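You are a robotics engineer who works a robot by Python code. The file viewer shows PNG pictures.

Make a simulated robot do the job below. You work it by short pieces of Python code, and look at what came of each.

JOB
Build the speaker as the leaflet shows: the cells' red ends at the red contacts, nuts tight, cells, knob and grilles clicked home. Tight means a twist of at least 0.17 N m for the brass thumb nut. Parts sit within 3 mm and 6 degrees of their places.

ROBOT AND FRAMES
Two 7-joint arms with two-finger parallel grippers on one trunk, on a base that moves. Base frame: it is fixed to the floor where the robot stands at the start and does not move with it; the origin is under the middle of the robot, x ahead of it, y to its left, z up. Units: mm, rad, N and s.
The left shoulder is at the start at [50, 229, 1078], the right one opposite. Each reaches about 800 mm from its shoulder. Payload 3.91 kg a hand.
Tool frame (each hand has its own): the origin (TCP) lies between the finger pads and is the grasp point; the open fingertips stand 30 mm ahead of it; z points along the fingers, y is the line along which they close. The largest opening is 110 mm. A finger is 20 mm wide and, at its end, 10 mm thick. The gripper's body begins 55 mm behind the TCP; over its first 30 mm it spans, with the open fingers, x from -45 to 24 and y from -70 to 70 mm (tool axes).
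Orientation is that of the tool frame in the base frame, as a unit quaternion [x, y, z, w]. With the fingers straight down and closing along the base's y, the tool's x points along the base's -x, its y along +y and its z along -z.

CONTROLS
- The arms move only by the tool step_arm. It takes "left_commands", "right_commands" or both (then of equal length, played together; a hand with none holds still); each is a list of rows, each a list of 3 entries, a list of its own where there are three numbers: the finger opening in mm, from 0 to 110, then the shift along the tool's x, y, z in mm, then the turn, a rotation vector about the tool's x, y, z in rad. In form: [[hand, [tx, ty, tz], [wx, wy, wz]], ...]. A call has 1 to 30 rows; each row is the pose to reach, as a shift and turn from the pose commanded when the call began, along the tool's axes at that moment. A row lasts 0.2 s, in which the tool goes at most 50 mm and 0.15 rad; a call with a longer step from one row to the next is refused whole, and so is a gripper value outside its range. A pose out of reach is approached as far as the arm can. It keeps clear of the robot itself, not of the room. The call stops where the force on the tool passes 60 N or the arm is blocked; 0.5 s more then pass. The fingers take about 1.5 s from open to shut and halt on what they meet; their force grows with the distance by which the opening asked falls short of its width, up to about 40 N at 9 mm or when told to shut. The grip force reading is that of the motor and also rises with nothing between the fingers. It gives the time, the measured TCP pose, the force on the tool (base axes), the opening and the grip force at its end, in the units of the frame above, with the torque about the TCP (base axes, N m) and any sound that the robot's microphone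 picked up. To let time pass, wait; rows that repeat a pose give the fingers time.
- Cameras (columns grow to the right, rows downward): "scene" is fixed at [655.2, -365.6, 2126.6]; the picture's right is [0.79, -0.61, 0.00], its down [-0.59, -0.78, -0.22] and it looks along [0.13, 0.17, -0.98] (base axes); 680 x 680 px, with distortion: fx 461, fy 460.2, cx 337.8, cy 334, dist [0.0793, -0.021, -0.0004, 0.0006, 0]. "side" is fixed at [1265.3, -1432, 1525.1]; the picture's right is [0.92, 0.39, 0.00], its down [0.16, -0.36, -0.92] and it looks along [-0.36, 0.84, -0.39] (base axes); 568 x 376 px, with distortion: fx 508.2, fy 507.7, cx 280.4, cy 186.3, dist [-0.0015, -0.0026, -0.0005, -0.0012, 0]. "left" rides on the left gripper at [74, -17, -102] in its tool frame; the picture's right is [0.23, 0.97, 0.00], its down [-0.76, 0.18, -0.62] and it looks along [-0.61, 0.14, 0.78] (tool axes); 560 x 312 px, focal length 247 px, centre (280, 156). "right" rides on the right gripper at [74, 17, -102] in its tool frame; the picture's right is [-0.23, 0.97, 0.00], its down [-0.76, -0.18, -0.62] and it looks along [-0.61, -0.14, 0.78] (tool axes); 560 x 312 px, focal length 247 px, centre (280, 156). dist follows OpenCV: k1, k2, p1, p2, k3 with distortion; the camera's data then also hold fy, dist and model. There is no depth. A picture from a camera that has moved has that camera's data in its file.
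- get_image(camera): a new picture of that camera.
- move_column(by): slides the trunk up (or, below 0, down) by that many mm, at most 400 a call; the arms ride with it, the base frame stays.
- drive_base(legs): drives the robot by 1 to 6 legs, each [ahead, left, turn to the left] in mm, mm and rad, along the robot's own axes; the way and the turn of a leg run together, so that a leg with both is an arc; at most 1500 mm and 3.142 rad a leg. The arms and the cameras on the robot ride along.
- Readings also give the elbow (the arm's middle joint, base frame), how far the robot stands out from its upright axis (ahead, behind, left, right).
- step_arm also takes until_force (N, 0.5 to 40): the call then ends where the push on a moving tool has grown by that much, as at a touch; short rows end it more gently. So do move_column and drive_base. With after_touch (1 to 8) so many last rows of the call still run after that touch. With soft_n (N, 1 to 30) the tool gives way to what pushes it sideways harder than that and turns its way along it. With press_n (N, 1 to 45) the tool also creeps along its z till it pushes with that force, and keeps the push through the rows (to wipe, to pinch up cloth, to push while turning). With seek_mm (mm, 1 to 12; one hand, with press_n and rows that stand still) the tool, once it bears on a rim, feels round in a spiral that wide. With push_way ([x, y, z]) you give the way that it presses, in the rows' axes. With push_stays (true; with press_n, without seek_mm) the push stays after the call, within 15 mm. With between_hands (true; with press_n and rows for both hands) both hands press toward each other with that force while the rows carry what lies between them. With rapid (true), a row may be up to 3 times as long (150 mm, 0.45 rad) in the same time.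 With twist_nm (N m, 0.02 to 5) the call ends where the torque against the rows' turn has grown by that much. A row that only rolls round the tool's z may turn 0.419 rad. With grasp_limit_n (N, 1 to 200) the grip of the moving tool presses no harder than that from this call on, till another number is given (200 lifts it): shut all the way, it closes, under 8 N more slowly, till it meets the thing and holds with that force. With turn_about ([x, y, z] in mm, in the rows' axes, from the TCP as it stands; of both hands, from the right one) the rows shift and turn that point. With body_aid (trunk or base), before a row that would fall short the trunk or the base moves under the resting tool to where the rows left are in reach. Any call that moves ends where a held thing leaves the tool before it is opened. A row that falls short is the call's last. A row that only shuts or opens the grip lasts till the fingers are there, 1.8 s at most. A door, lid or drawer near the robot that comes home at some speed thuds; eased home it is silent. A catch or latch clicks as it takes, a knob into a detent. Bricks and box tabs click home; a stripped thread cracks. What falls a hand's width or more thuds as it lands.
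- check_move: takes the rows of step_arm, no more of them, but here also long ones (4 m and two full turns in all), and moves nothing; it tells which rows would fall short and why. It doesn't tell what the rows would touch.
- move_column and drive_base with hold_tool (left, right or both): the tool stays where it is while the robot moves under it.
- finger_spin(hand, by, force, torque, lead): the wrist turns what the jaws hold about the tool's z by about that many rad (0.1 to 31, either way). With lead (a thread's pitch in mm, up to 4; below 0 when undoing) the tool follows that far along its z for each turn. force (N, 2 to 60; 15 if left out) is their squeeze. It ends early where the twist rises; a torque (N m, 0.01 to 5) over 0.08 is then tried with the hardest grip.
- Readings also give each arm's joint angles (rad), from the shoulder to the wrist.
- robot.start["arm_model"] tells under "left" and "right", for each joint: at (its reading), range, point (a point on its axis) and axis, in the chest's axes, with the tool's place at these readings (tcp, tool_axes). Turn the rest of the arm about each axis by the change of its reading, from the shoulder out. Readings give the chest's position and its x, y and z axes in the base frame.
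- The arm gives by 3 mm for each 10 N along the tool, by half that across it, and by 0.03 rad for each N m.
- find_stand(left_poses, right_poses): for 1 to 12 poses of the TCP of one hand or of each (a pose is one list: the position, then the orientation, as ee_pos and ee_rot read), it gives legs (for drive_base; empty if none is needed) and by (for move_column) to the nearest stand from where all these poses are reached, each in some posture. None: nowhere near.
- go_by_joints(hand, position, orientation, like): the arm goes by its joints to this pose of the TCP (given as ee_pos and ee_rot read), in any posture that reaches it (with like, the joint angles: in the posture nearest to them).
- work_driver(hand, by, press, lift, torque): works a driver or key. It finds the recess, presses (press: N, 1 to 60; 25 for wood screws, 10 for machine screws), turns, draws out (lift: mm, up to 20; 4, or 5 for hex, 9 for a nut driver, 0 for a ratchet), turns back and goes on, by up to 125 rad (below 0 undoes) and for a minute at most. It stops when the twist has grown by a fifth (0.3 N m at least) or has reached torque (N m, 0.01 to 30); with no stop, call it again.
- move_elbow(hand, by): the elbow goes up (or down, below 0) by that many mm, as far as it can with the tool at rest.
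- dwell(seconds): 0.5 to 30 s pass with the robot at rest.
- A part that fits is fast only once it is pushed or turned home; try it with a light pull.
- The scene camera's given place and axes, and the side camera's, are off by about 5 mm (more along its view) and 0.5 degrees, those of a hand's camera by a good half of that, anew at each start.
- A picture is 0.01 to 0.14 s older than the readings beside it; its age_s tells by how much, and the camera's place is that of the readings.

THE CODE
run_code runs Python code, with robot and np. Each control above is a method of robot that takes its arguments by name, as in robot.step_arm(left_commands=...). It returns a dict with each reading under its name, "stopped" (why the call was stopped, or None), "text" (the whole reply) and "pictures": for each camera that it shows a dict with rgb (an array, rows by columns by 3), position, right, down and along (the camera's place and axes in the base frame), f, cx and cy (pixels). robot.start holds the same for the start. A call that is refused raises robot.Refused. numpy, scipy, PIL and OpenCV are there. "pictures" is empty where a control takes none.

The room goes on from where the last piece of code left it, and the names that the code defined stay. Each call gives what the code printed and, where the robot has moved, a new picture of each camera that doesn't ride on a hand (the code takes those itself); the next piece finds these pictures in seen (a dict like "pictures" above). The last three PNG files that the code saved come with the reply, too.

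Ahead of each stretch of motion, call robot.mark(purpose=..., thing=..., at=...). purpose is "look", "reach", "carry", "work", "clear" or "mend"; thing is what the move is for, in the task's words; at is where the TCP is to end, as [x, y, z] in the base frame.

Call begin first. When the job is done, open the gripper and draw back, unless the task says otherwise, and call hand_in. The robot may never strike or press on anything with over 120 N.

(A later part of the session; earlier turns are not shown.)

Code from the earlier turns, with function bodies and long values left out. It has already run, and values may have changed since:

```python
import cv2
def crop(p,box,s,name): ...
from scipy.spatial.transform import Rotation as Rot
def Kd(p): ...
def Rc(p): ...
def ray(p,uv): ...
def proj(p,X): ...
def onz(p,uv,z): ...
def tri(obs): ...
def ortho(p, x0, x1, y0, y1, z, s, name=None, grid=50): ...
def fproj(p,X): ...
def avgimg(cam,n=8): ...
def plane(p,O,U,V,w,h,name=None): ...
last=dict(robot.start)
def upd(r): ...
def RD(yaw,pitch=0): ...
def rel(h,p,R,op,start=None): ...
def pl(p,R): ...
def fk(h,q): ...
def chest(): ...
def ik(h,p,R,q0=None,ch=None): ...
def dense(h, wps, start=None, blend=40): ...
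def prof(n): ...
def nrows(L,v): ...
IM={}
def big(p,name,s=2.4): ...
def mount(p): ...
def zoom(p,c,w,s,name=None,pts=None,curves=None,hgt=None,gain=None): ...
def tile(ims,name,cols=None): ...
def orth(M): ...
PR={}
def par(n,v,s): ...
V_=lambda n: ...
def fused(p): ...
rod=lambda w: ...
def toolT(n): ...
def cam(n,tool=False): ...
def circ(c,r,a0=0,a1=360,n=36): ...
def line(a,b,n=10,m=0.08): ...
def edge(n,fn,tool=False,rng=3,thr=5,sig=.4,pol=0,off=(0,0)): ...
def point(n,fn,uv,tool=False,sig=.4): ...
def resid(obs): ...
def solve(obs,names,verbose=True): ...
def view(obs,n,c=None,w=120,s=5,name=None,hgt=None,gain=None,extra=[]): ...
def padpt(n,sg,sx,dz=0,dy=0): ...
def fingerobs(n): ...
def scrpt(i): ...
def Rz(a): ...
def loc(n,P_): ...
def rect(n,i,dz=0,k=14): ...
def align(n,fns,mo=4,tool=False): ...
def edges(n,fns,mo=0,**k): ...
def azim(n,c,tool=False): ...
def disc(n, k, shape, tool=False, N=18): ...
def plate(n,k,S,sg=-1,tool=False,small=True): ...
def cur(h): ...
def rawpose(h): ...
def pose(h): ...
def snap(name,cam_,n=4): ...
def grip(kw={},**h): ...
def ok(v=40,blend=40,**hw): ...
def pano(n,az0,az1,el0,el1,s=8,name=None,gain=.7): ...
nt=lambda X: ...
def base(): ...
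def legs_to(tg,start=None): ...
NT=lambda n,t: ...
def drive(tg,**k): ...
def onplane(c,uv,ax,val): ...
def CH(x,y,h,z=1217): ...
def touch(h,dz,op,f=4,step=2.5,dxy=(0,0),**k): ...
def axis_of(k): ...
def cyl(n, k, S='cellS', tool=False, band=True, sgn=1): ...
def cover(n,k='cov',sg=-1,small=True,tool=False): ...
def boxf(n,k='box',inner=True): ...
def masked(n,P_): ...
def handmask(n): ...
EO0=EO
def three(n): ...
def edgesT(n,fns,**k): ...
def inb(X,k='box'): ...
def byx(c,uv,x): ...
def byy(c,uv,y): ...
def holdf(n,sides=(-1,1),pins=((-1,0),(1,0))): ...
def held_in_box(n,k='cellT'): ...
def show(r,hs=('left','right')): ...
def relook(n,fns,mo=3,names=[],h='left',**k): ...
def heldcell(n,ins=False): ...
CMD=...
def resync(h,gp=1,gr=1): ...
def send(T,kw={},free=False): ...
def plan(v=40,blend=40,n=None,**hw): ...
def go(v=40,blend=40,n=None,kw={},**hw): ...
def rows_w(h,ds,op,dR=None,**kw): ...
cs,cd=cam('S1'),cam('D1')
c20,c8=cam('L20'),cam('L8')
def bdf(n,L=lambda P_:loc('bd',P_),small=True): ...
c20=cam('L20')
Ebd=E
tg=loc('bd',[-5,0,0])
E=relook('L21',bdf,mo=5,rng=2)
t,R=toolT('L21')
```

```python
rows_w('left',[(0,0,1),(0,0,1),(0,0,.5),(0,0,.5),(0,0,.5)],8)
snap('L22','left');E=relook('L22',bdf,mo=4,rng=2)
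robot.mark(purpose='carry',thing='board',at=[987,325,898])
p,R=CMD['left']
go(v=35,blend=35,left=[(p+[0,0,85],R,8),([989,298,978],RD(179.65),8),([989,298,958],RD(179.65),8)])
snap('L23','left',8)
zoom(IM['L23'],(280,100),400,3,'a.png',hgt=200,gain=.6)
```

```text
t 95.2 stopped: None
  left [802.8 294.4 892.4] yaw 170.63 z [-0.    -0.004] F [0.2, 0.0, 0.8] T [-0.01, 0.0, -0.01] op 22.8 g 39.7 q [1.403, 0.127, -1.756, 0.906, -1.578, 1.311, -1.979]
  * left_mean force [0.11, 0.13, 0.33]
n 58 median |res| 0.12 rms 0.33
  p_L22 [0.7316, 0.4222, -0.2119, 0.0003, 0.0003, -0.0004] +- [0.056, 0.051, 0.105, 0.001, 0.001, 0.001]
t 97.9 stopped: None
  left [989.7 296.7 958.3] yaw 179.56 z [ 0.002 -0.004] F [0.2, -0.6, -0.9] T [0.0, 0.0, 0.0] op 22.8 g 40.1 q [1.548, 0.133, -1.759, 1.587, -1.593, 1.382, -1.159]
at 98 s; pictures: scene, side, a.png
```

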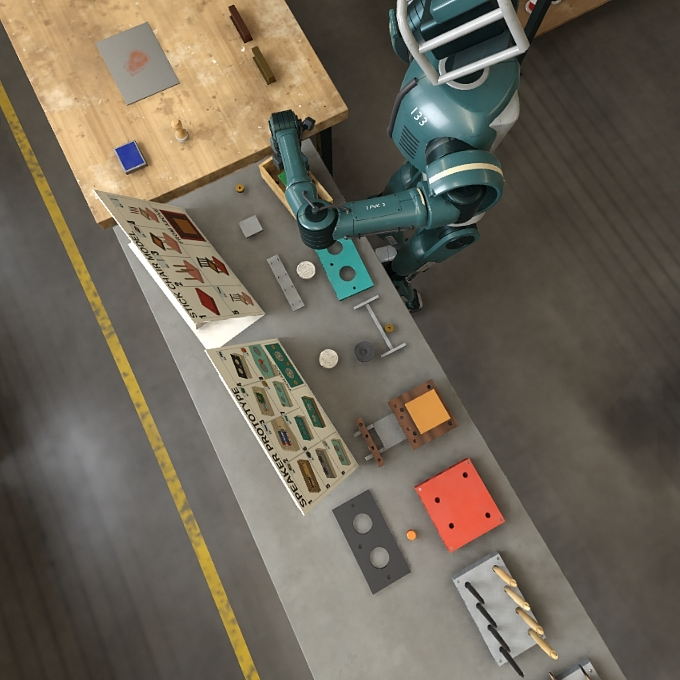

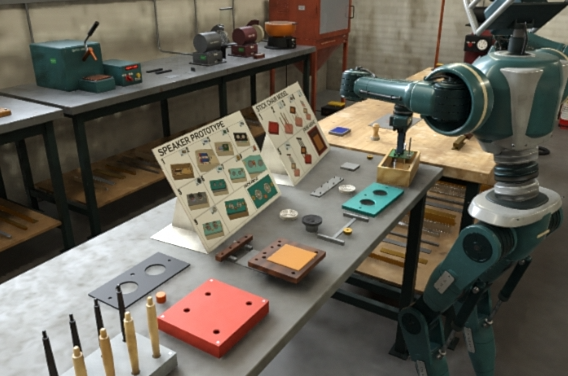

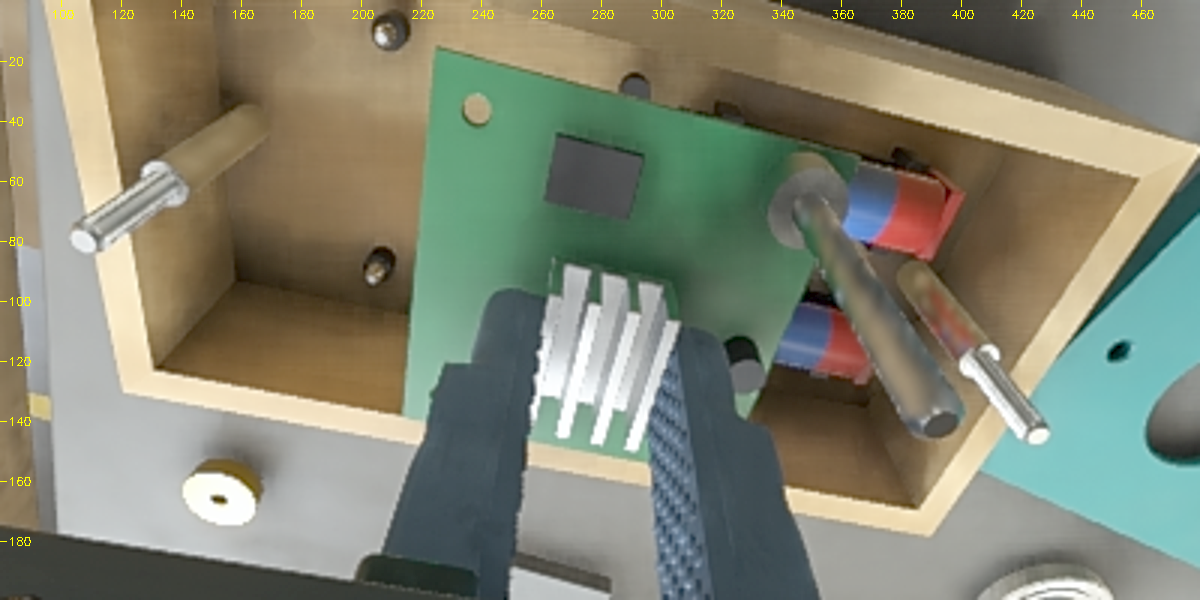

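```python
FL=np.diag([1.,-1,-1])
def locT(k,P_): v=V_(k);return np.array(P_,float)@(rod(np.radians(v[3:6]))@FL).T+v[:3]
par('bdT',[5,0,42.7,0,0,0],[2,1,1,.4,.4,.5])
def heldbd(n):
    IM[n].pop('held',None);IM[n].pop('mask',None)
    for it in range(2):
        E=edges(n,bdf(n,lambda P_:locT('bdT',P_)),2 if it==0 else 0,tool=True,rng=1.5);solve(E,['bdT'],it)
    IM[n].pop('mask');masked(n,locT('bdT',[(x,y,0) for x in(-38,38) for y in(-38,38)]));return E
ET=heldbd('L23')
print(V_('box'));PR['box']['m']=V_('box').copy();PR['box']['s']=np.array([2,2,.2,1,.01,.01])
E=relook('L23',lambda n:boxf(n)+cover(n),names=['box'],mo=3)
c=cam('L23')
def held_pts(n,k,P_): t,R=toolT(n);return inb(locT(k,P_)@R.T+t)
print(held_pts('L23','bdT',[(30,30,0),(-30,30,0),(30,-30,0),(-30,-30,0),(30,-30,74)]))
tile([zoom(IM['L23'],u,30,14,gain=.6) for u in[(210,15),(206,88),(291,28)]]+[zoom(IM['L23'],u,60,7,gain=.8) for u in[(125,66),(412,130),(153,164)]],'a.png',3)
```

```text
n 63 median |res| 0.29 rms 0.36
  bdT [5.4154, -0.1741, 42.1488, -0.1108, 0.0675, 0.2364] +- [0.063, 0.054, 0.156, 0.106, 0.078, 0.099]
[992.213 295.223 898.789  -0.355 110.007  55.042]
n 172 median |res| 0.14 rms 0.35
  p_L23 [0.6697, -0.9212, -0.2833, -0.0004, -0.0001, -0.0] +- [0.18, 0.172, 0.164, 0.001, 0.001, 0.001]
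  box [991.7833, 294.8944, 898.9901, -0.2037, 110.0091, 55.0416] +- [0.176, 0.162, 0.157, 0.062, 0.01, 0.01]
[[ 33.839  30.628 916.207]
 [-26.159  31.134 915.986]
 [ 33.331 -29.369 916.582]
 [-26.667 -28.862 916.362]
 [ 33.063 -28.904 990.58 ]]
at 98 s; pictures: a.png
```

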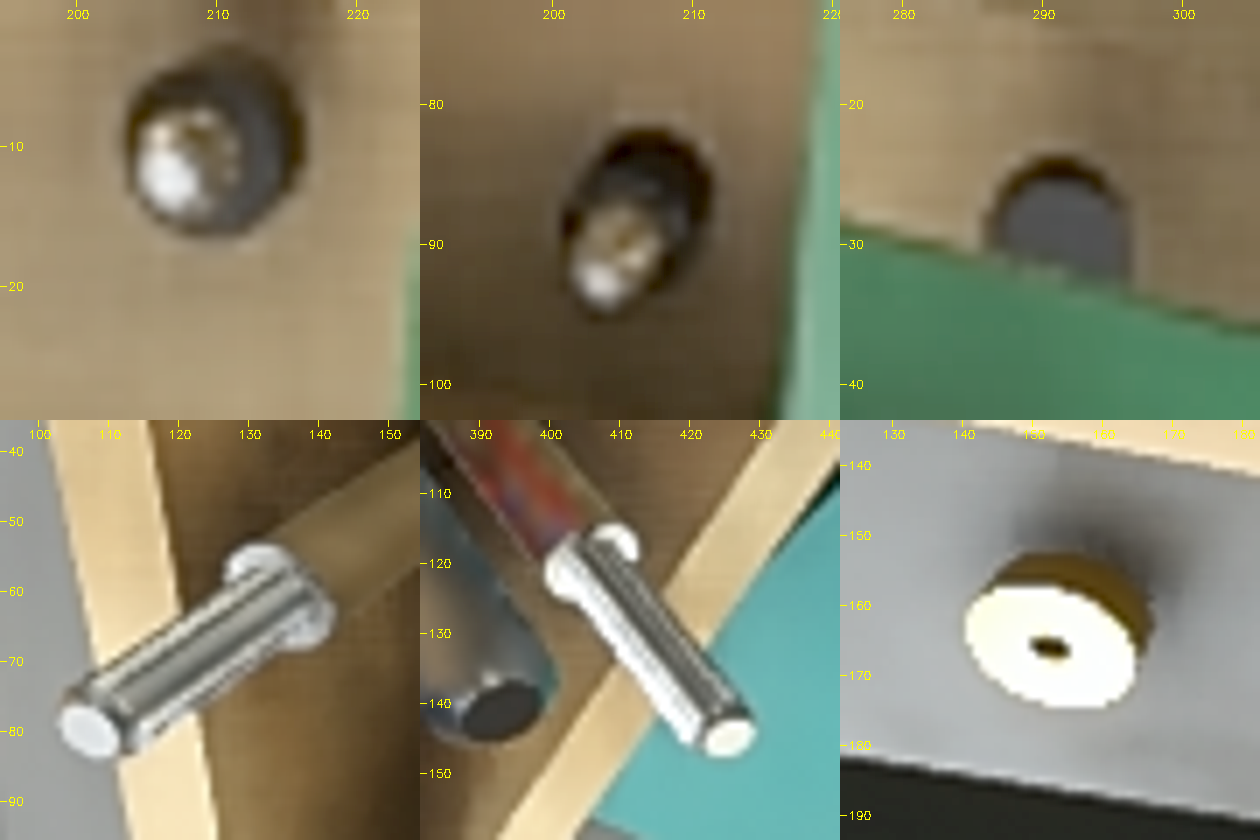

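```python
for z in(858,861,864,867):print(z,[inb(onz(c,u,z))[:2].round(2).tolist() for u in[(206.5,12.2),(203.3,92.5)]])
print('L7 pin',byx(cam('L7'),(190,100),-30))
for z in(926,928,930):print(z,[inb(onz(c,u,z))[:2].round(2).tolist() for u in[(107.2,79.8),(425.7,144.8)]])
print('shoulder',[inb(onz(c,u,899))[:2].round(2).tolist() for u in[(134.3,60.7),(406,119.7)]])
for it in range(2):
    Ep=edges('L23',holdf('L23',sides=(),pins=((1,0),(1,1),(-1,1))),0,rng=2.5,thr=2.5);solve(Ep,['pin'],it)
print(tri([(c,(152.4,166)),(cam('L8'),(175.5,31)),(cam('S1'),(240,187.5))]))
```

```text
858 [[29.19, 60.01], [-31.69, 59.99]]
861 [[29.79, 59.35], [-30.16, 59.33]]
864 [[30.39, 58.69], [-28.63, 58.67]]
867 [[30.99, 58.03], [-27.11, 58.01]]
L7 pin [-30.     60.959 860.719]
926 [[-1.32, 95.42], [-1.17, -95.88]]
928 [[-0.24, 94.2], [-0.08, -94.13]]
930 [[0.85, 92.98], [1.0, -92.38]]
shoulder [[0.78, 93.23], [0.96, -92.52]]
n 31 median |res| 0.21 rms 0.68
  pin [30.0023, -0.9654, 852.8444, 3.7689, 60.2409] +- [0.099, 0.2, 0.755, 0.088, 0.244]
(array([860.043, 406.039, 853.099]), [0.7560191136807134, 0.5086821873009162, 1.0857169761464882])
at 98 s; pictures: none, as the robot has not moved
```

```python
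def place_pose(k,P_local,yaw=0,box='box'):
    # TCP pose that puts held frame k at a place in the cabinet's frame (z absolute), level
    v=V_(k);Ro=Rz(V_(box)[3]+yaw);Rt=Ro@(rod(np.radians(v[3:6]))@FL).T
    po=loc(box,[P_local[0],P_local[1],0]);po[2]=P_local[2];return po-Rt@v[:3],Rot.from_matrix(Rt)
resync('left',.3,.3)
tg,Rt=place_pose('bdT',[0,29.3,866.5]);print(tg,Rt.apply([0,0,1]))
go(v=16,blend=15,left=[(tg+[0,0,28],Rt,8),(tg,Rt,8)])
snap('L24','left',8);ET=heldbd('L24')
par('stud',[94.1,928.2,2.0],[.1,.5,.3])
def studf(n): return [lambda s=s:loc('box',circ([0,s*V_('stud')[0],V_('stud')[1]-V_('box')[2]],V_('stud')[2],n=11)) for s in(-1,1)]
E=relook('L24',lambda n:boxf(n),mo=4)
print(held_pts('L24','bdT',[(30,30,0),(-30,30,0),(0,-30,0)]))
view(E+ET,'L24',(280,110),560,2,'a.png',hgt=220,gain=.7,extra=[f() for f in studf(0)])
```

```text
[986.522 323.935 908.655] [-0.001  0.002 -1.   ]
t 99.8 stopped: None
  left [985.8 323.1 908.6] yaw -180.00 z [-0.004  0.003] F [-0.6, -0.2, -0.9] T [0.01, 0.02, 0.02] op 22.8 g 39.9 q [1.457, 0.035, -1.81, 1.407, -1.651, 1.314, -1.213]
n 61 median |res| 0.22 rms 0.41
  bdT [5.2807, -0.0387, 41.982, 0.0, 0.0533, -0.1929] +- [0.068, 0.058, 0.161, 0.109, 0.086, 0.106]
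n 62 median |res| 0.16 rms 0.32
  p_L24 [0.7406, -0.2341, 0.4948, -0.0002, 0.0008, 0.0001] +- [0.07, 0.083, 0.068, 0.001, 0.001, 0.001]
[[ 29.446  58.542 867.466]
 [-30.552  58.115 867.678]
 [ -0.126  -1.67  867.464]]
at 100 s; pictures: scene, side, a.png
```

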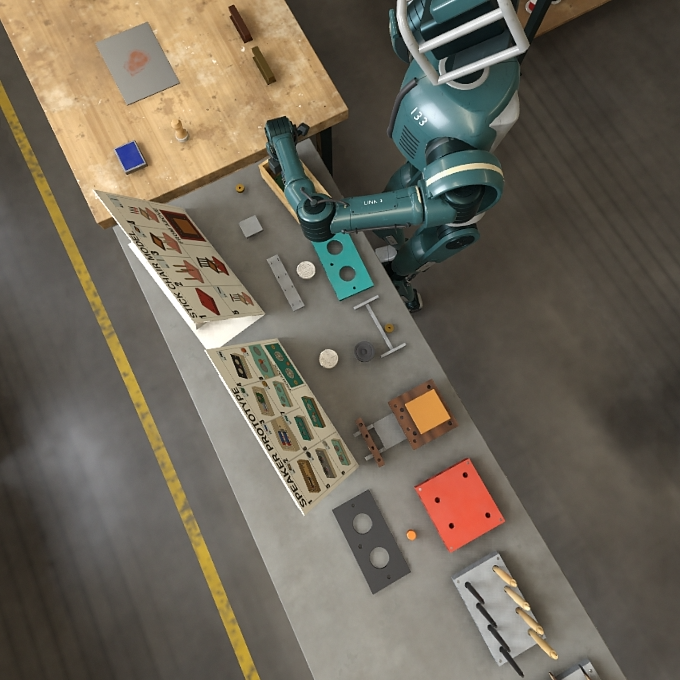

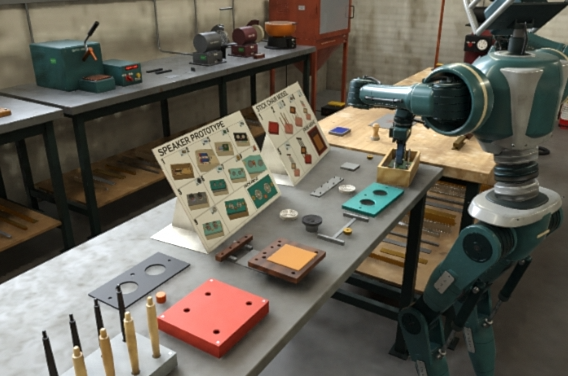

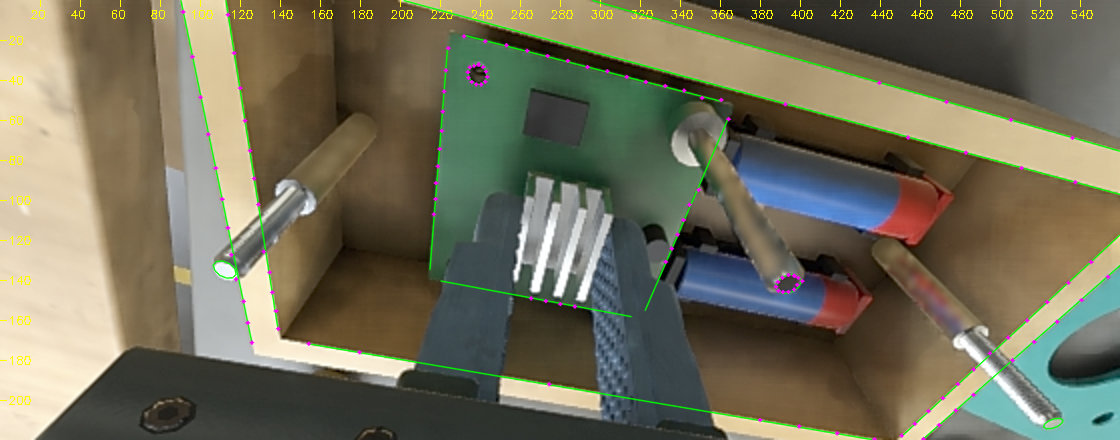

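```python
r=rows_w('left',[(.5,.95,-z) for z in(.5,1.5,3,5,7,9,11,13,15)],8,dR=Rot.from_euler('z',-.2,degrees=True),until_force=4)
snap('L25','left',8);ET=heldbd('L25');E=relook('L25',lambda n:boxf(n)+studf(n),mo=4)
print(held_pts('L25','bdT',[(30,30,0),(-30,30,0),(0,-30,0)]))
tile([zoom(IM[n],(245,42),50,8,gain=.6) for n in('L24','L25')]+[zoom(IM['L25'],(290,90),200,2,gain=.6)],'a.png')
```

```text
t 102.2 stopped: stopped in row 9 (left hand): the force on the tool changed by as much as was asked; the commanded pose now lies on the row's line, as far along as the tool got
  left [986.3 323.9 898.8] yaw -179.96 z [-0.003  0.   ] F [0.0, -0.4, 0.6] T [-0.04, -0.07, -0.01] op 22.8 g 39.5 q [1.438, 0.028, -1.82, 1.389, -1.662, 1.3, -1.218]
n 50 median |res| 0.17 rms 0.38
  bdT [5.9808, -0.0857, 42.2044, -0.029, 0.4638, 0.0105] +- [0.062, 0.058, 0.207, 0.128, 0.104, 0.101]
n 74 median |res| 0.14 rms 0.23
  p_L25 [0.7477, -0.6519, 0.2814, -0.0009, 0.0003, -0.0011] +- [0.043, 0.056, 0.051, 0.001, 0.001, 0.001]
[[ 30.558  58.937 856.921]
 [-29.441  58.773 856.621]
 [  0.723  -1.145 856.823]]
at 102 s; pictures: scene, side, a.png
```

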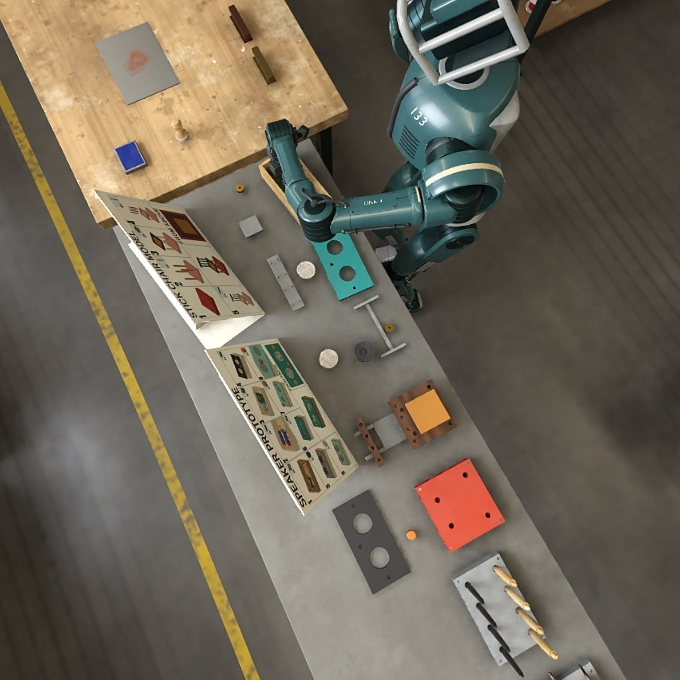

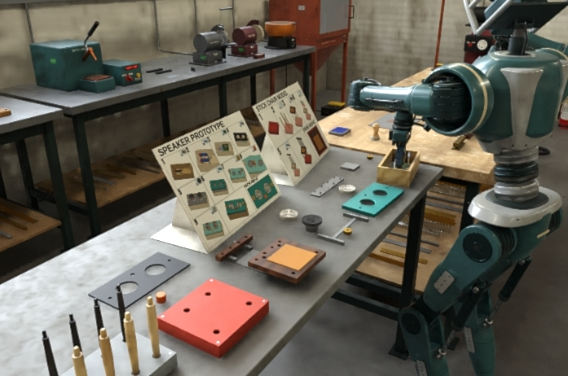

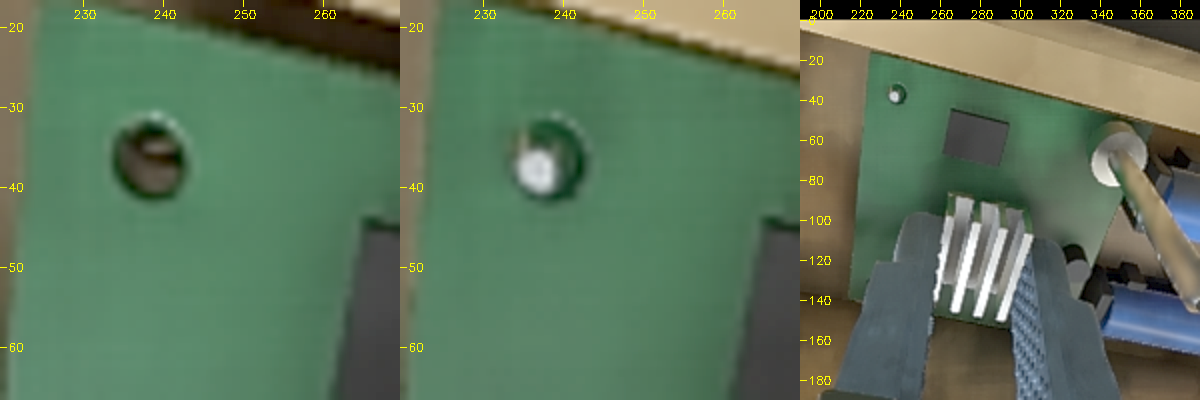

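```python
robot.mark(purpose='clear',thing='board',at=[975,270,1000])
grip(left=29)
p,R=CMD['left']
go(v=35,blend=30,left=[(p+[0,0,85],R,29),([975,275,1000],RD(195),60)])
snap('L26','left',6)
zoom(IM['L26'],(250,70),330,3,'a.png',hgt=140,gain=.7)
b,h=base();ch=CH(*NT(1295,-210),150)
q=last['left_joint angles']
for p_,y in[([760,-520,990],290),([561,-619,920],350.6),([561,-619,870],350.6)]:
    q,e,el=ik('left',p_,RD(y),q,ch);print(q,e,el)
```

```text
t 102.8 stopped: None
  left [984.9 324.2 899.3] yaw -179.93 z [-0.003  0.001] F [-0.3, -0.1, 0.3] T [-0.01, 0.02, 0.04] op 28.6 g 0.0 q [1.438, 0.03, -1.819, 1.388, -1.662, 1.3, -1.222]
  * left_mean force [-0.2, 0.07, 0.08]
t 104.7 stopped: None
  left [ 973.8  275.4 1000.4] yaw -165.06 z [-0.     0.007] F [0.2, 0.1, -0.2] T [-0.01, -0.01, 0.02] op 59.9 g 0.0 q [1.614, 0.229, -1.703, 1.676, -1.545, 1.44, -0.906]
[ 1.612  1.318 -1.746  2.113 -1.632  1.449  0.1  ] 0.0025243426281464166 [ 852.622 -803.595 1217.499]
[ 1.441  1.113 -1.744  1.145 -1.503  1.284  0.387] 0.0021441229447923408 [ 816.852 -753.089 1193.577]
[ 1.336  1.056 -1.756  1.06  -1.479  1.175  0.355] 0.00034318224937369523 [ 811.773 -739.611 1173.959]
at 105 s; pictures: scene, side, a.png
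```

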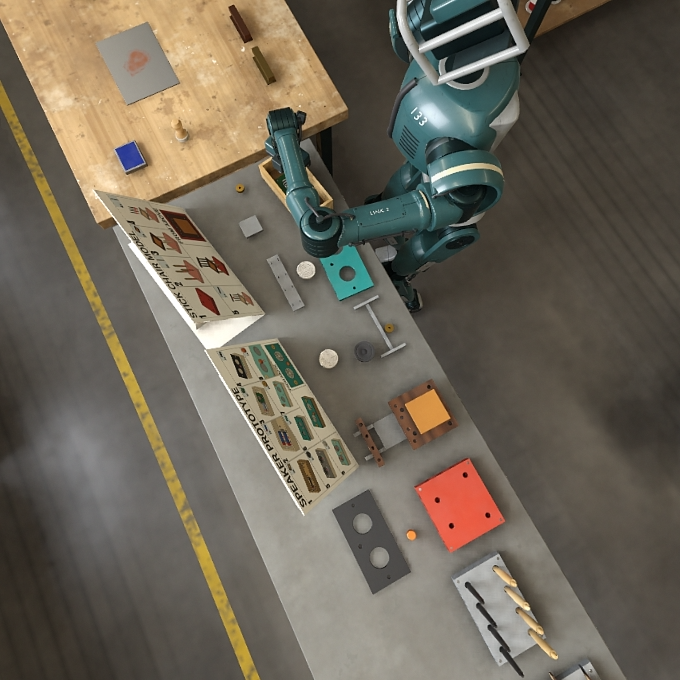

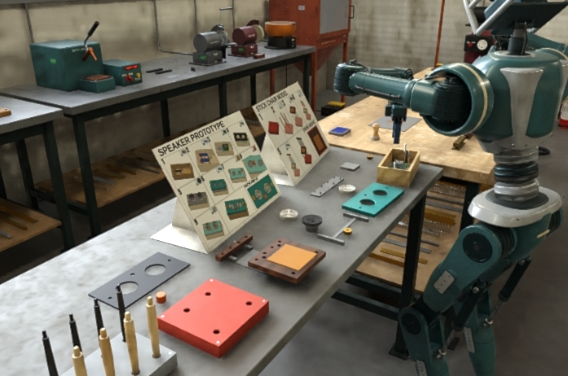

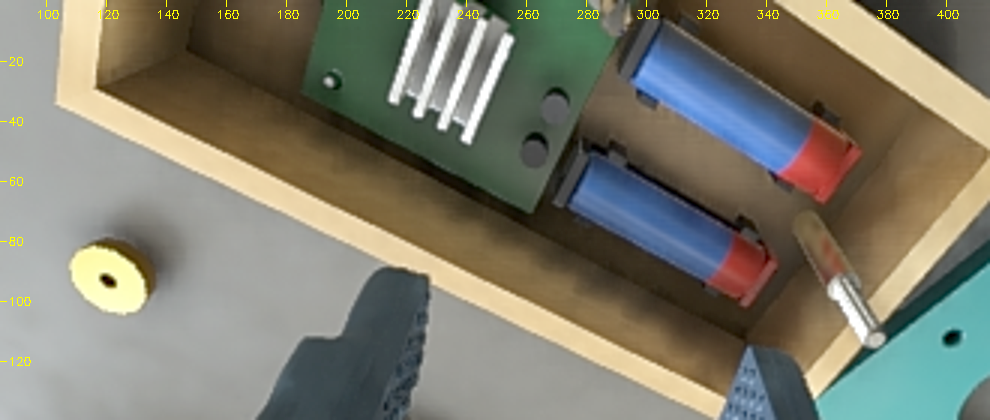

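```python
def drive(tg,**k):
    c0,R0_=chest();L=legs_to(tg);print(np.round(L,2).tolist());r=upd(robot.drive_base(legs=L,**k));c1,R1_=chest();D=R1_*R0_.inv()
    for h in CMD: CMD[h]=[c1+D.apply(CMD[h][0]-c0),D*CMD[h][1]]
    show(r);p,h=base();print('base',p,np.degrees(h),'nt',nt(np.r_[p,0]),last['chest position']);return r
resync('left',.4,.2)
robot.mark(purpose='reach',thing='baffle',at=[561,-619,870])
r=drive([(NT(1298,-200),np.degrees(base()[1]))])
snap('L27','left')
W=dict(left=[([760,-500,995],RD(275),60),([580,-612,955],RD(345),60),([561,-619,905],RD(350.64),60)])
if not r['stopped'] and ok(v=46,blend=60,**W):
    go(v=46,blend=60,**W)
    snap('L28','left',6)
    tile([zoom(IM[n],(280,110),560,2,hgt=220,gain=.8) for n in('L27','L28')],'a.png',1)
```

```text
[[-169.65, 441.63, 0.0]]
t 109.2 stopped: None
  left [ 897.3 -190.3 1000.3] yaw -164.62 z [-0.002  0.005] F [-0.7, 0.3, -0.2] T [-0.03, -0.03, -0.01] op 59.9 g 0.1 q [1.614, 0.229, -1.703, 1.676, -1.545, 1.44, -0.908]
  right [1215.8  234.5 1161.1] yaw 72.59 z [0.181 0.542] F [1.0, 0.3, -0.8] T [-0.04, 0.01, 0.02] op 56.1 g 40.4 q [2.25, 1.588, -1.902, 2.009, -2.075, 1.97, -1.574]
base [1249.8 -408.4] 150.05329554844195 nt [1300. -194.    0.] [1249.8, -408.4, 1216.6]
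24 rows; every row is in reach
t 114.4 stopped: None
  left [ 558.6 -620.3  903.1] yaw -9.54 z [-0.005  0.002] F [0.6, -0.4, 0.3] T [0.0, 0.01, 0.02] op 59.9 g 0.0 q [1.436, 1.08, -1.808, 1.047, -1.445, 1.225, 0.309]
at 114 s; pictures: scene, side, a.png
```

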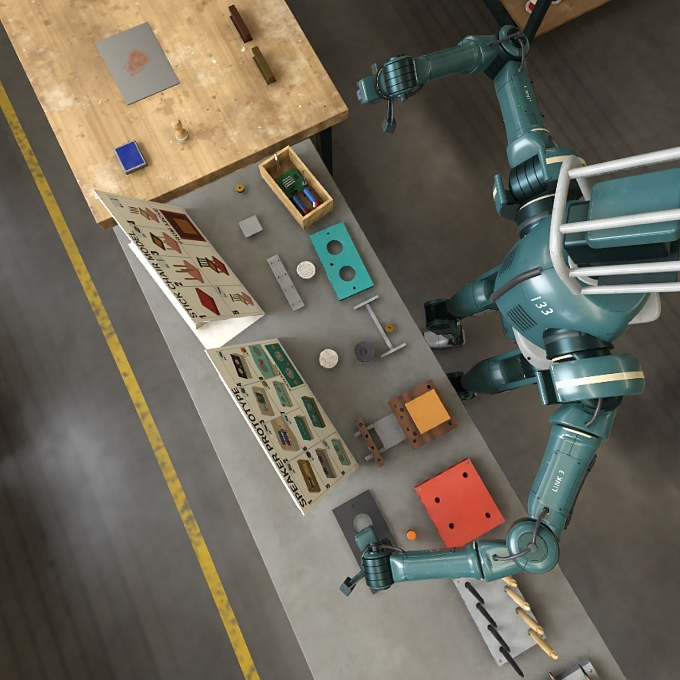

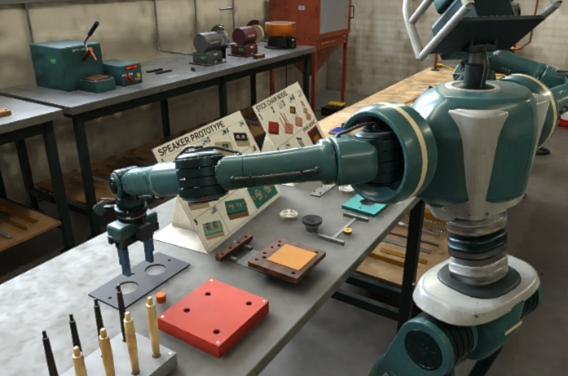

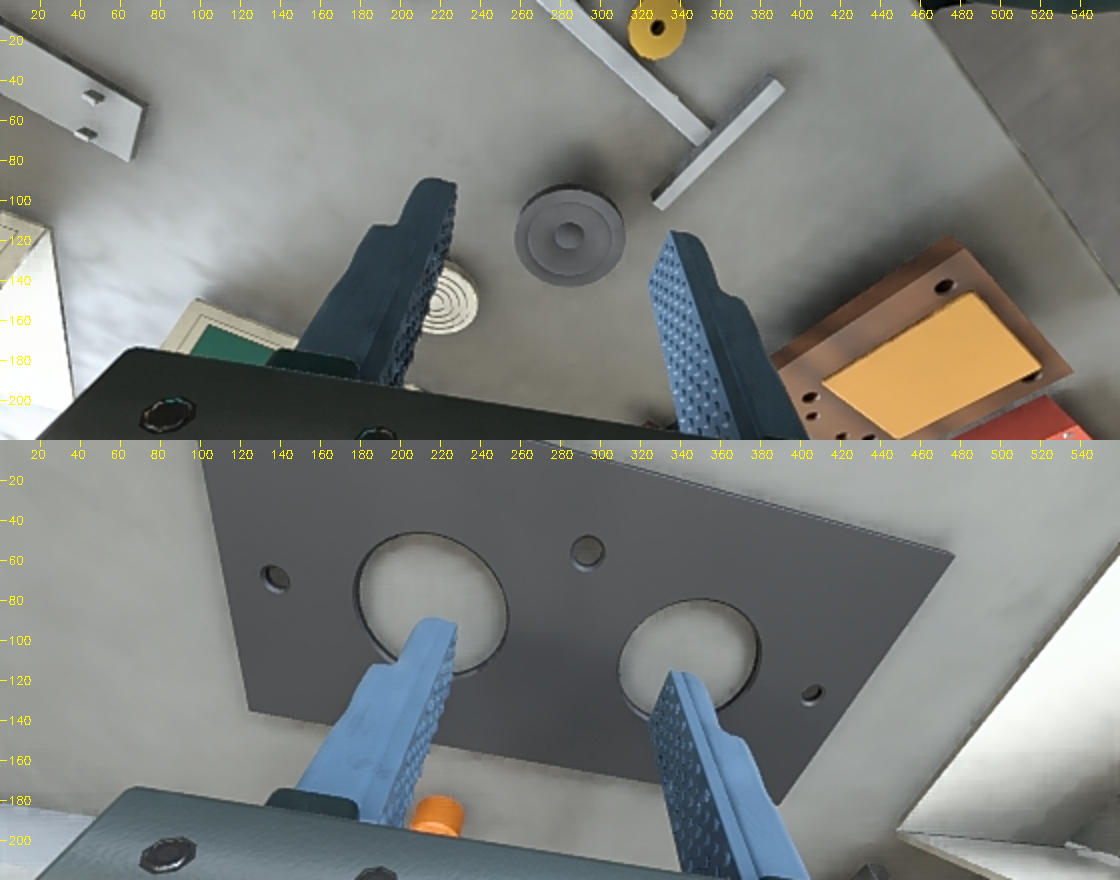

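```python
print(V_('baf'))
PR['baf']['m'][4:]=[110,55];PR['baf']['s'][4:]=.05
for it in range(2):
    E28=edges('L28',plate('L28','baf','bafS',small=False),3 if it==0 else 0,rng=1.6)
    solve(E28+EO0,['baf','bafS','p_L28','p_R1','p_R0'],2*it)
print(toolT('L28')[0],CMD['left'][0])
resync('left',.5,.3)
v=V_('baf');tg=np.array([v[0],v[1],876]);Rt=RD(v[3])
go(v=14,left=[(tg,Rt,58)])
r=rows_w('left',[(0,0,-z) for z in(2,4,5.5,7,8,9,10)],58,until_force=3)
snap('L29','left',6);E=relook('L29',lambda n:plate(n,'baf','bafS',small=False),mo=4)
t,R=toolT('L29');print(t,inb(t,'baf'),R[:,2])
view(E,'L29',(280,110),560,2,'a.png',hgt=220,gain=.8)
```

```text
[ 560.968 -618.92   842.261   -9.364  110.338   55.228]
n 604 median |res| 0.13 rms 0.32
  baf [560.9735, -618.8266, 842.5073, -9.3339, 110.0551, 55.0391] +- [0.105, 0.093, 0.134, 0.054, 0.045, 0.042]
  bafS [45.0028, 24.4333, 93.995, 3.8895, 30.7836, 4.7299, 3.5701] +- [0.065, 0.057, 0.277, 0.214, 0.692, 0.439, 0.159]
  p_L28 [-0.2735, -0.8657, -1.2174, -0.0006, 0.0, -0.0003] +- [0.128, 0.126, 0.154, 0.001, 0.001, 0.001]
  p_R1 [0.3469, -0.1831, -0.2482, -0.0005, 0.0002, -0.0004] +- [0.112, 0.126, 0.216, 0.001, 0.001, 0.001]
  p_R0 [-0.3395, 0.3324, 0.1937, 0.0003, 0.0003, -0.0002] +- [0.265, 0.278, 0.248, 0.001, 0.001, 0.0]
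[ 558.289 -620.825  902.259] [ 560.393 -619.315  904.516]
t 115.5 stopped: None
  left [ 560.  -619.   875.5] yaw -9.66 z [-0.006  0.003] F [-0.2, -0.2, 0.0] T [0.0, -0.02, -0.03] op 57.1 g 0.0 q [1.375, 1.054, -1.808, 1.014, -1.433, 1.168, 0.298]
t 117.4 stopped: stopped in row 7 (left hand): the force on the tool changed by as much as was asked; the commanded pose now lies on the row's line, as far along as the tool got
  left [ 561.  -618.7  870.7] yaw -9.54 z [0.002 0.004] F [0.2, 1.0, 0.0] T [-0.02, 0.01, 0.01] op 57.1 g 0.1 q [1.36, 1.042, -1.805, 0.993, -1.422, 1.164, 0.286]
n 65 median |res| 0.09 rms 0.20
  p_L29 [-0.3035, -0.9812, -1.5828, -0.0012, -0.0001, 0.0004] +- [0.053, 0.074, 0.056, 0.001, 0.001, 0.001]
[ 560.768 -619.9    869.131] [ -0.028  -1.093 869.131] [ 0.002  0.003 -1.   ]
at 117 s; pictures: scene, side, a.png
```

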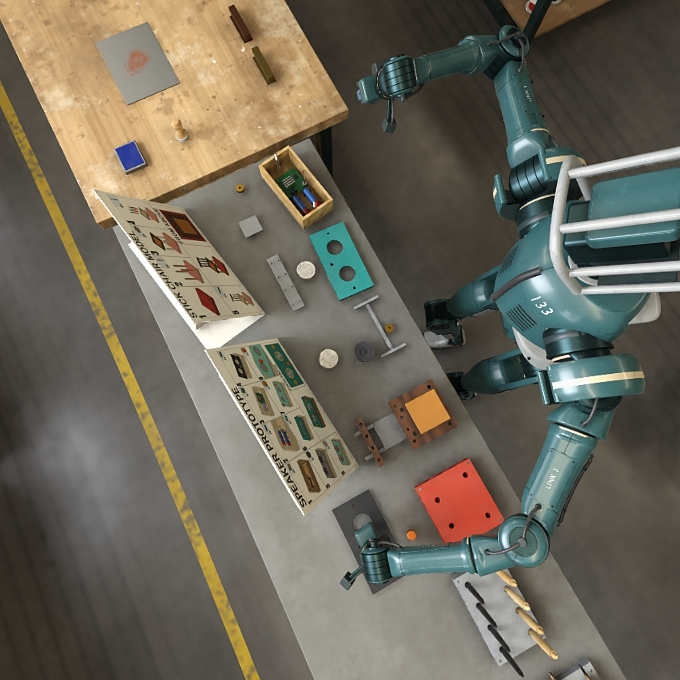

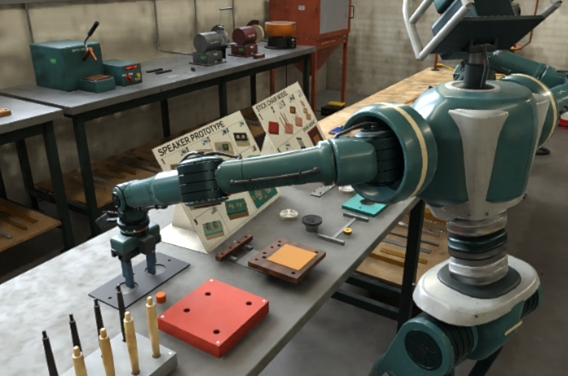

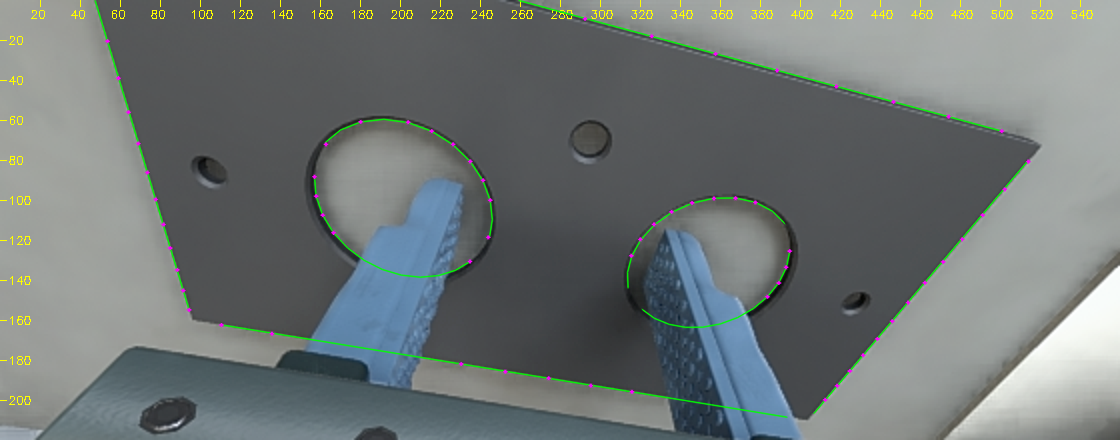

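```python
grip(left=30)
robot.mark(purpose='carry',thing='baffle',at=[992,295,929])
if 42<last['left_opening']<47:
    p,R=CMD['left']
    W=dict(left=[(p+[0,0,70],R,30),([770,-600,1005],RD(285),30),([915,-167,1000],RD(180),30)])
    if ok(v=40,blend=70,**W): r=go(v=40,blend=70,**W)
snap('L30','left',6);zoom(IM['L30'],(280,110),560,2,'a.png',hgt=220,gain=.8)
```

```text
t 118.1 stopped: None
  left [ 560.8 -619.9  869.1] yaw -9.51 z [0.002 0.003] F [-0.5, -1.1, 0.9] T [0.0, 0.01, 0.01] op 40.3 g 39.7 q [1.36, 1.044, -1.805, 0.993, -1.422, 1.164, 0.286]
  * left_mean force [0.28, 0.06, 0.1]
at 118 s; pictures: scene, side, a.png
```

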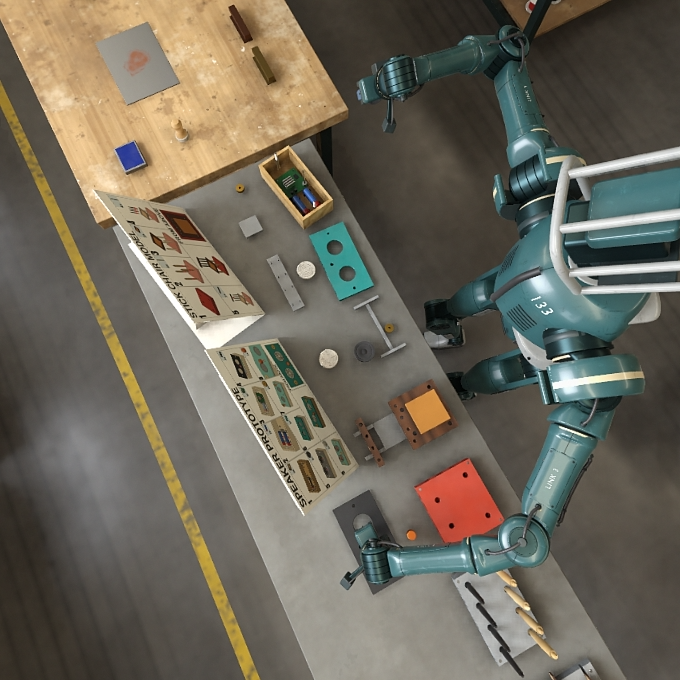

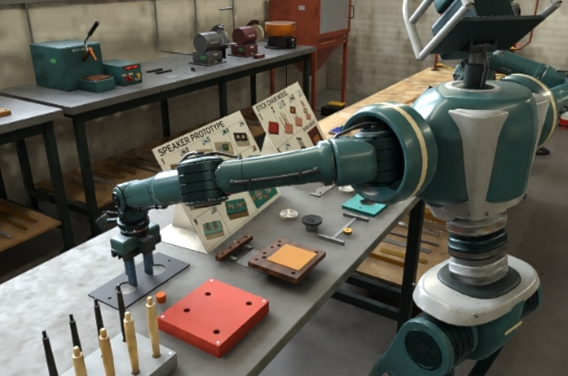

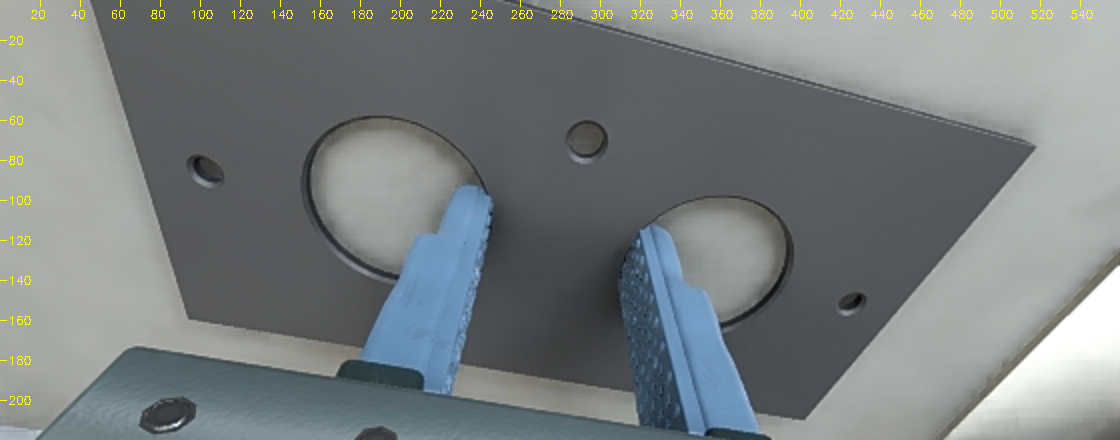

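```python
p,R=CMD['left']
W=dict(left=[(p+[0,0,70],R,28),([770,-600,1005],RD(285),28),([915,-167,1000],RD(180),28)])
if ok(v=40,blend=70,**W): r=go(v=40,blend=70,**W)
snap('L31','left',6);zoom(IM['L31'],(280,110),560,2,'a.png',hgt=220,gain=.8)
```

```text
30 rows; every row is in reach
t 124.5 stopped: None
  left [ 913.1 -165.3  998. ] yaw -179.95 z [0.006 0.001] F [-0.7, -0.6, -1.0] T [0.01, -0.01, -0.02] op 40.3 g 40.0 q [1.576, 0.133, -1.667, 1.585, -1.562, 1.473, -1.166]
at 125 s; pictures: scene, side, a.png
```

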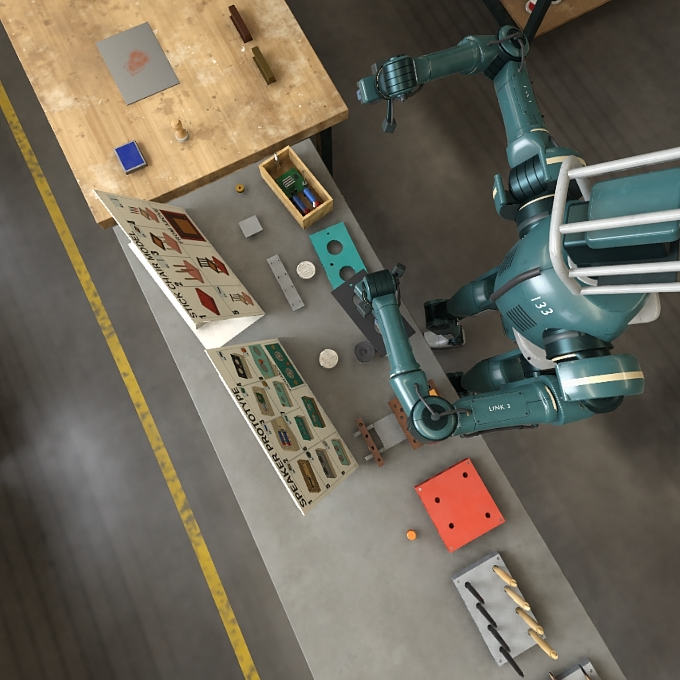

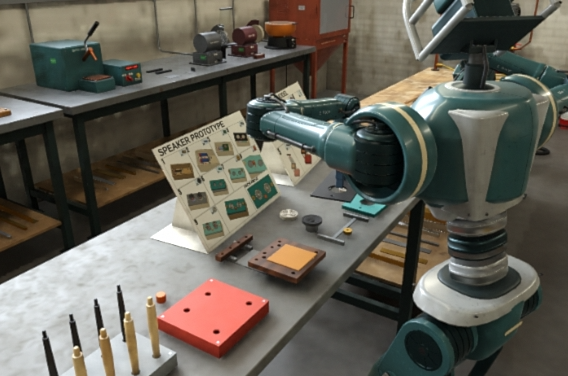

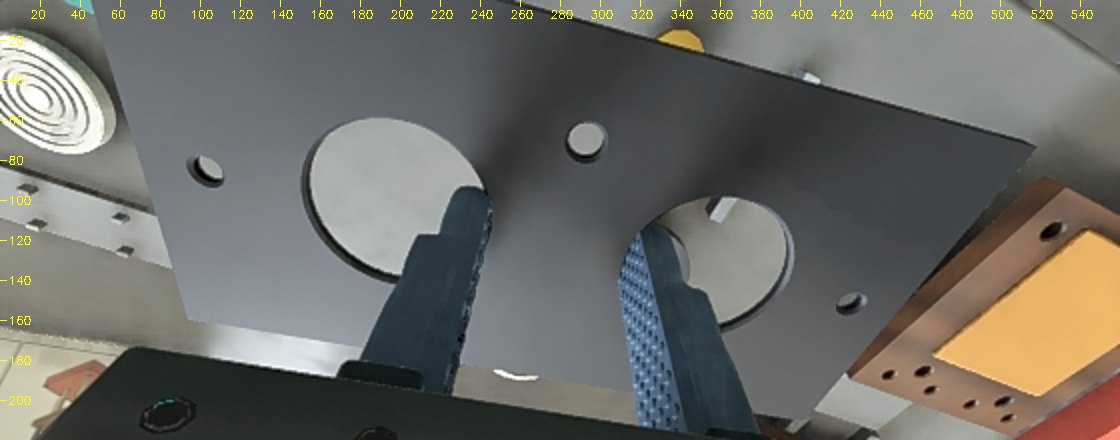

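```python
r=drive([((1325,52),150)])
snap('L32','left',6)
par('bafT',[0,0,26.6,0,0,0],[1,1,1,.5,.5,.5]);par('bafH',[24.4,3.5,4,3.2,1],[.5,.5,.5,.5,.3])
def heldplate(n,k,S,H=None):
    cl=cam(n,True)['position']*[1,-1,-1];L=lambda P_:locT(k,P_);s=lambda:V_(S)
    cr=np.array([[1,1],[-1,1],[-1,-1],[1,-1],[1,1]])*[55,110]
    fs=[lambda i=i:L(line([*cr[i],0],[*cr[i+1],0],20,.03)) for i in range(3)]
    fs.append(lambda:L(line([55,-110,-(H or s()[3])],[55,110,-(H or s()[3])],20,.03)))
    if H: fs.append(lambda:L(line([55,-110,0],[55,110,0],20,.03)))
    for x,y,j,N in[(0,45,0,14),(0,-45,0,14),(0,94,1,5),(0,-94,1,5),(30,0,2,6)]:
        a=np.degrees(np.arctan2(y-cl[1],x-cl[0]));w=75 if j==0 else 50
        fs+=[lambda x=x,y=y,j=j,a=a,N=N,w=w:L(circ([x,y,-s()[3]],s()[j],a-w,a+w,N)),lambda x=x,y=y,j=j,a=a,N=N,w=w:L(circ([x,y,-s()[4]],s()[j],a+180-w,a+180+w,N))]
    return fs
def fitplate(n,k,S,H=None,names=[]):
    IM[n].pop('held',None);IM[n].pop('mask',None)
    for it in range(2):
        E=edges(n,heldplate(n,k,S,H),2 if it==0 else 0,tool=True,rng=1.5);solve(E,[k]+names,it)
    m=IM[n].pop('mask');c=cam(n,True);m2=np.zeros(m.shape,np.uint8)
    cv2.fillConvexPoly(m2,cv2.convexHull(fproj(c,locT(k,[(x,y,z) for x in(-55,55) for y in(-110,110) for z in(0,-(H or 3))])).round().astype(np.int32)),1)
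    for y in(-45,45):cv2.fillConvexPoly(m2,fproj(c,locT(k,circ([0,y,-2],23.5))).round().astype(np.int32),0)
    IM[n]['mask']=m|(cv2.dilate(m2,np.ones((5,5),np.uint8))>0);return E
ET=fitplate('L31','bafT','bafH',names=['bafH']);ET2=fitplate('L32','bafT','bafH')
solve(ET+ET2,['bafT','bafH'])
print(held_pts('L32','bafT',[(0,94,0),(0,-94,0),(30,0,0)]))
tile([view(ET,'L31',(280,110),560,2,hgt=220,gain=.8),view(ET2,'L32',(280,110),560,2,hgt=220,gain=.8,extra=[f() for f in boxf('L32')+cover('L32')])],'a.png',1)
```

```text
[[166.11, -438.34, -0.0]]
t 128.9 stopped: None
  left [984.4 295.1 997.2] yaw -179.89 z [0.006 0.001] F [0.0, 0.8, -1.4] T [0.02, -0.01, -0.01] op 40.3 g 40.3 q [1.576, 0.133, -1.667, 1.587, -1.562, 1.473, -1.164]
  right [1286.8  694.  1160.9] yaw 72.69 z [0.18  0.544] F [0.0, -0.5, -0.5] T [0.03, 0.01, -0.01] op 56.1 g 39.6 q [2.264, 1.587, -1.915, 2.009, -2.075, 1.97, -1.576]
base [1321.    49.3] 150.05329234557874 nt [1294.  269.    0.] [1321.0, 49.3, 1215.2]
n 118 median |res| 0.12 rms 0.20
  bafT [-0.2609, 0.0042, 26.4086, 0.1624, 0.2493, -0.007] +- [0.051, 0.067, 0.049, 0.048, 0.084, 0.037]
  bafH [24.407, 3.4508, 4.4371, 3.5584, 1.0129] +- [0.097, 0.147, 0.079, 0.192, 0.179]
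n 109 median |res| 0.13 rms 0.31
  bafT [-0.3639, -0.1226, 26.511, 0.0871, 0.3075, -0.0755] +- [0.044, 0.081, 0.045, 0.057, 0.086, 0.04]
n 227 median |res| 0.12 rms 0.27
  bafT [-0.2651, -0.0444, 26.4621, 0.1397, 0.2532, -0.0203] +- [0.04, 0.053, 0.036, 0.038, 0.062, 0.028]
  bafH [24.3412, 3.4112, 4.3788, 3.4604, 0.9815] +- [0.077, 0.118, 0.067, 0.15, 0.147]
[[ -8.073  94.527 971.884]
 [ -6.947 -93.468 971.146]
 [ 22.488   0.708 971.813]]
at 129 s; pictures: scene, side, a.png
```

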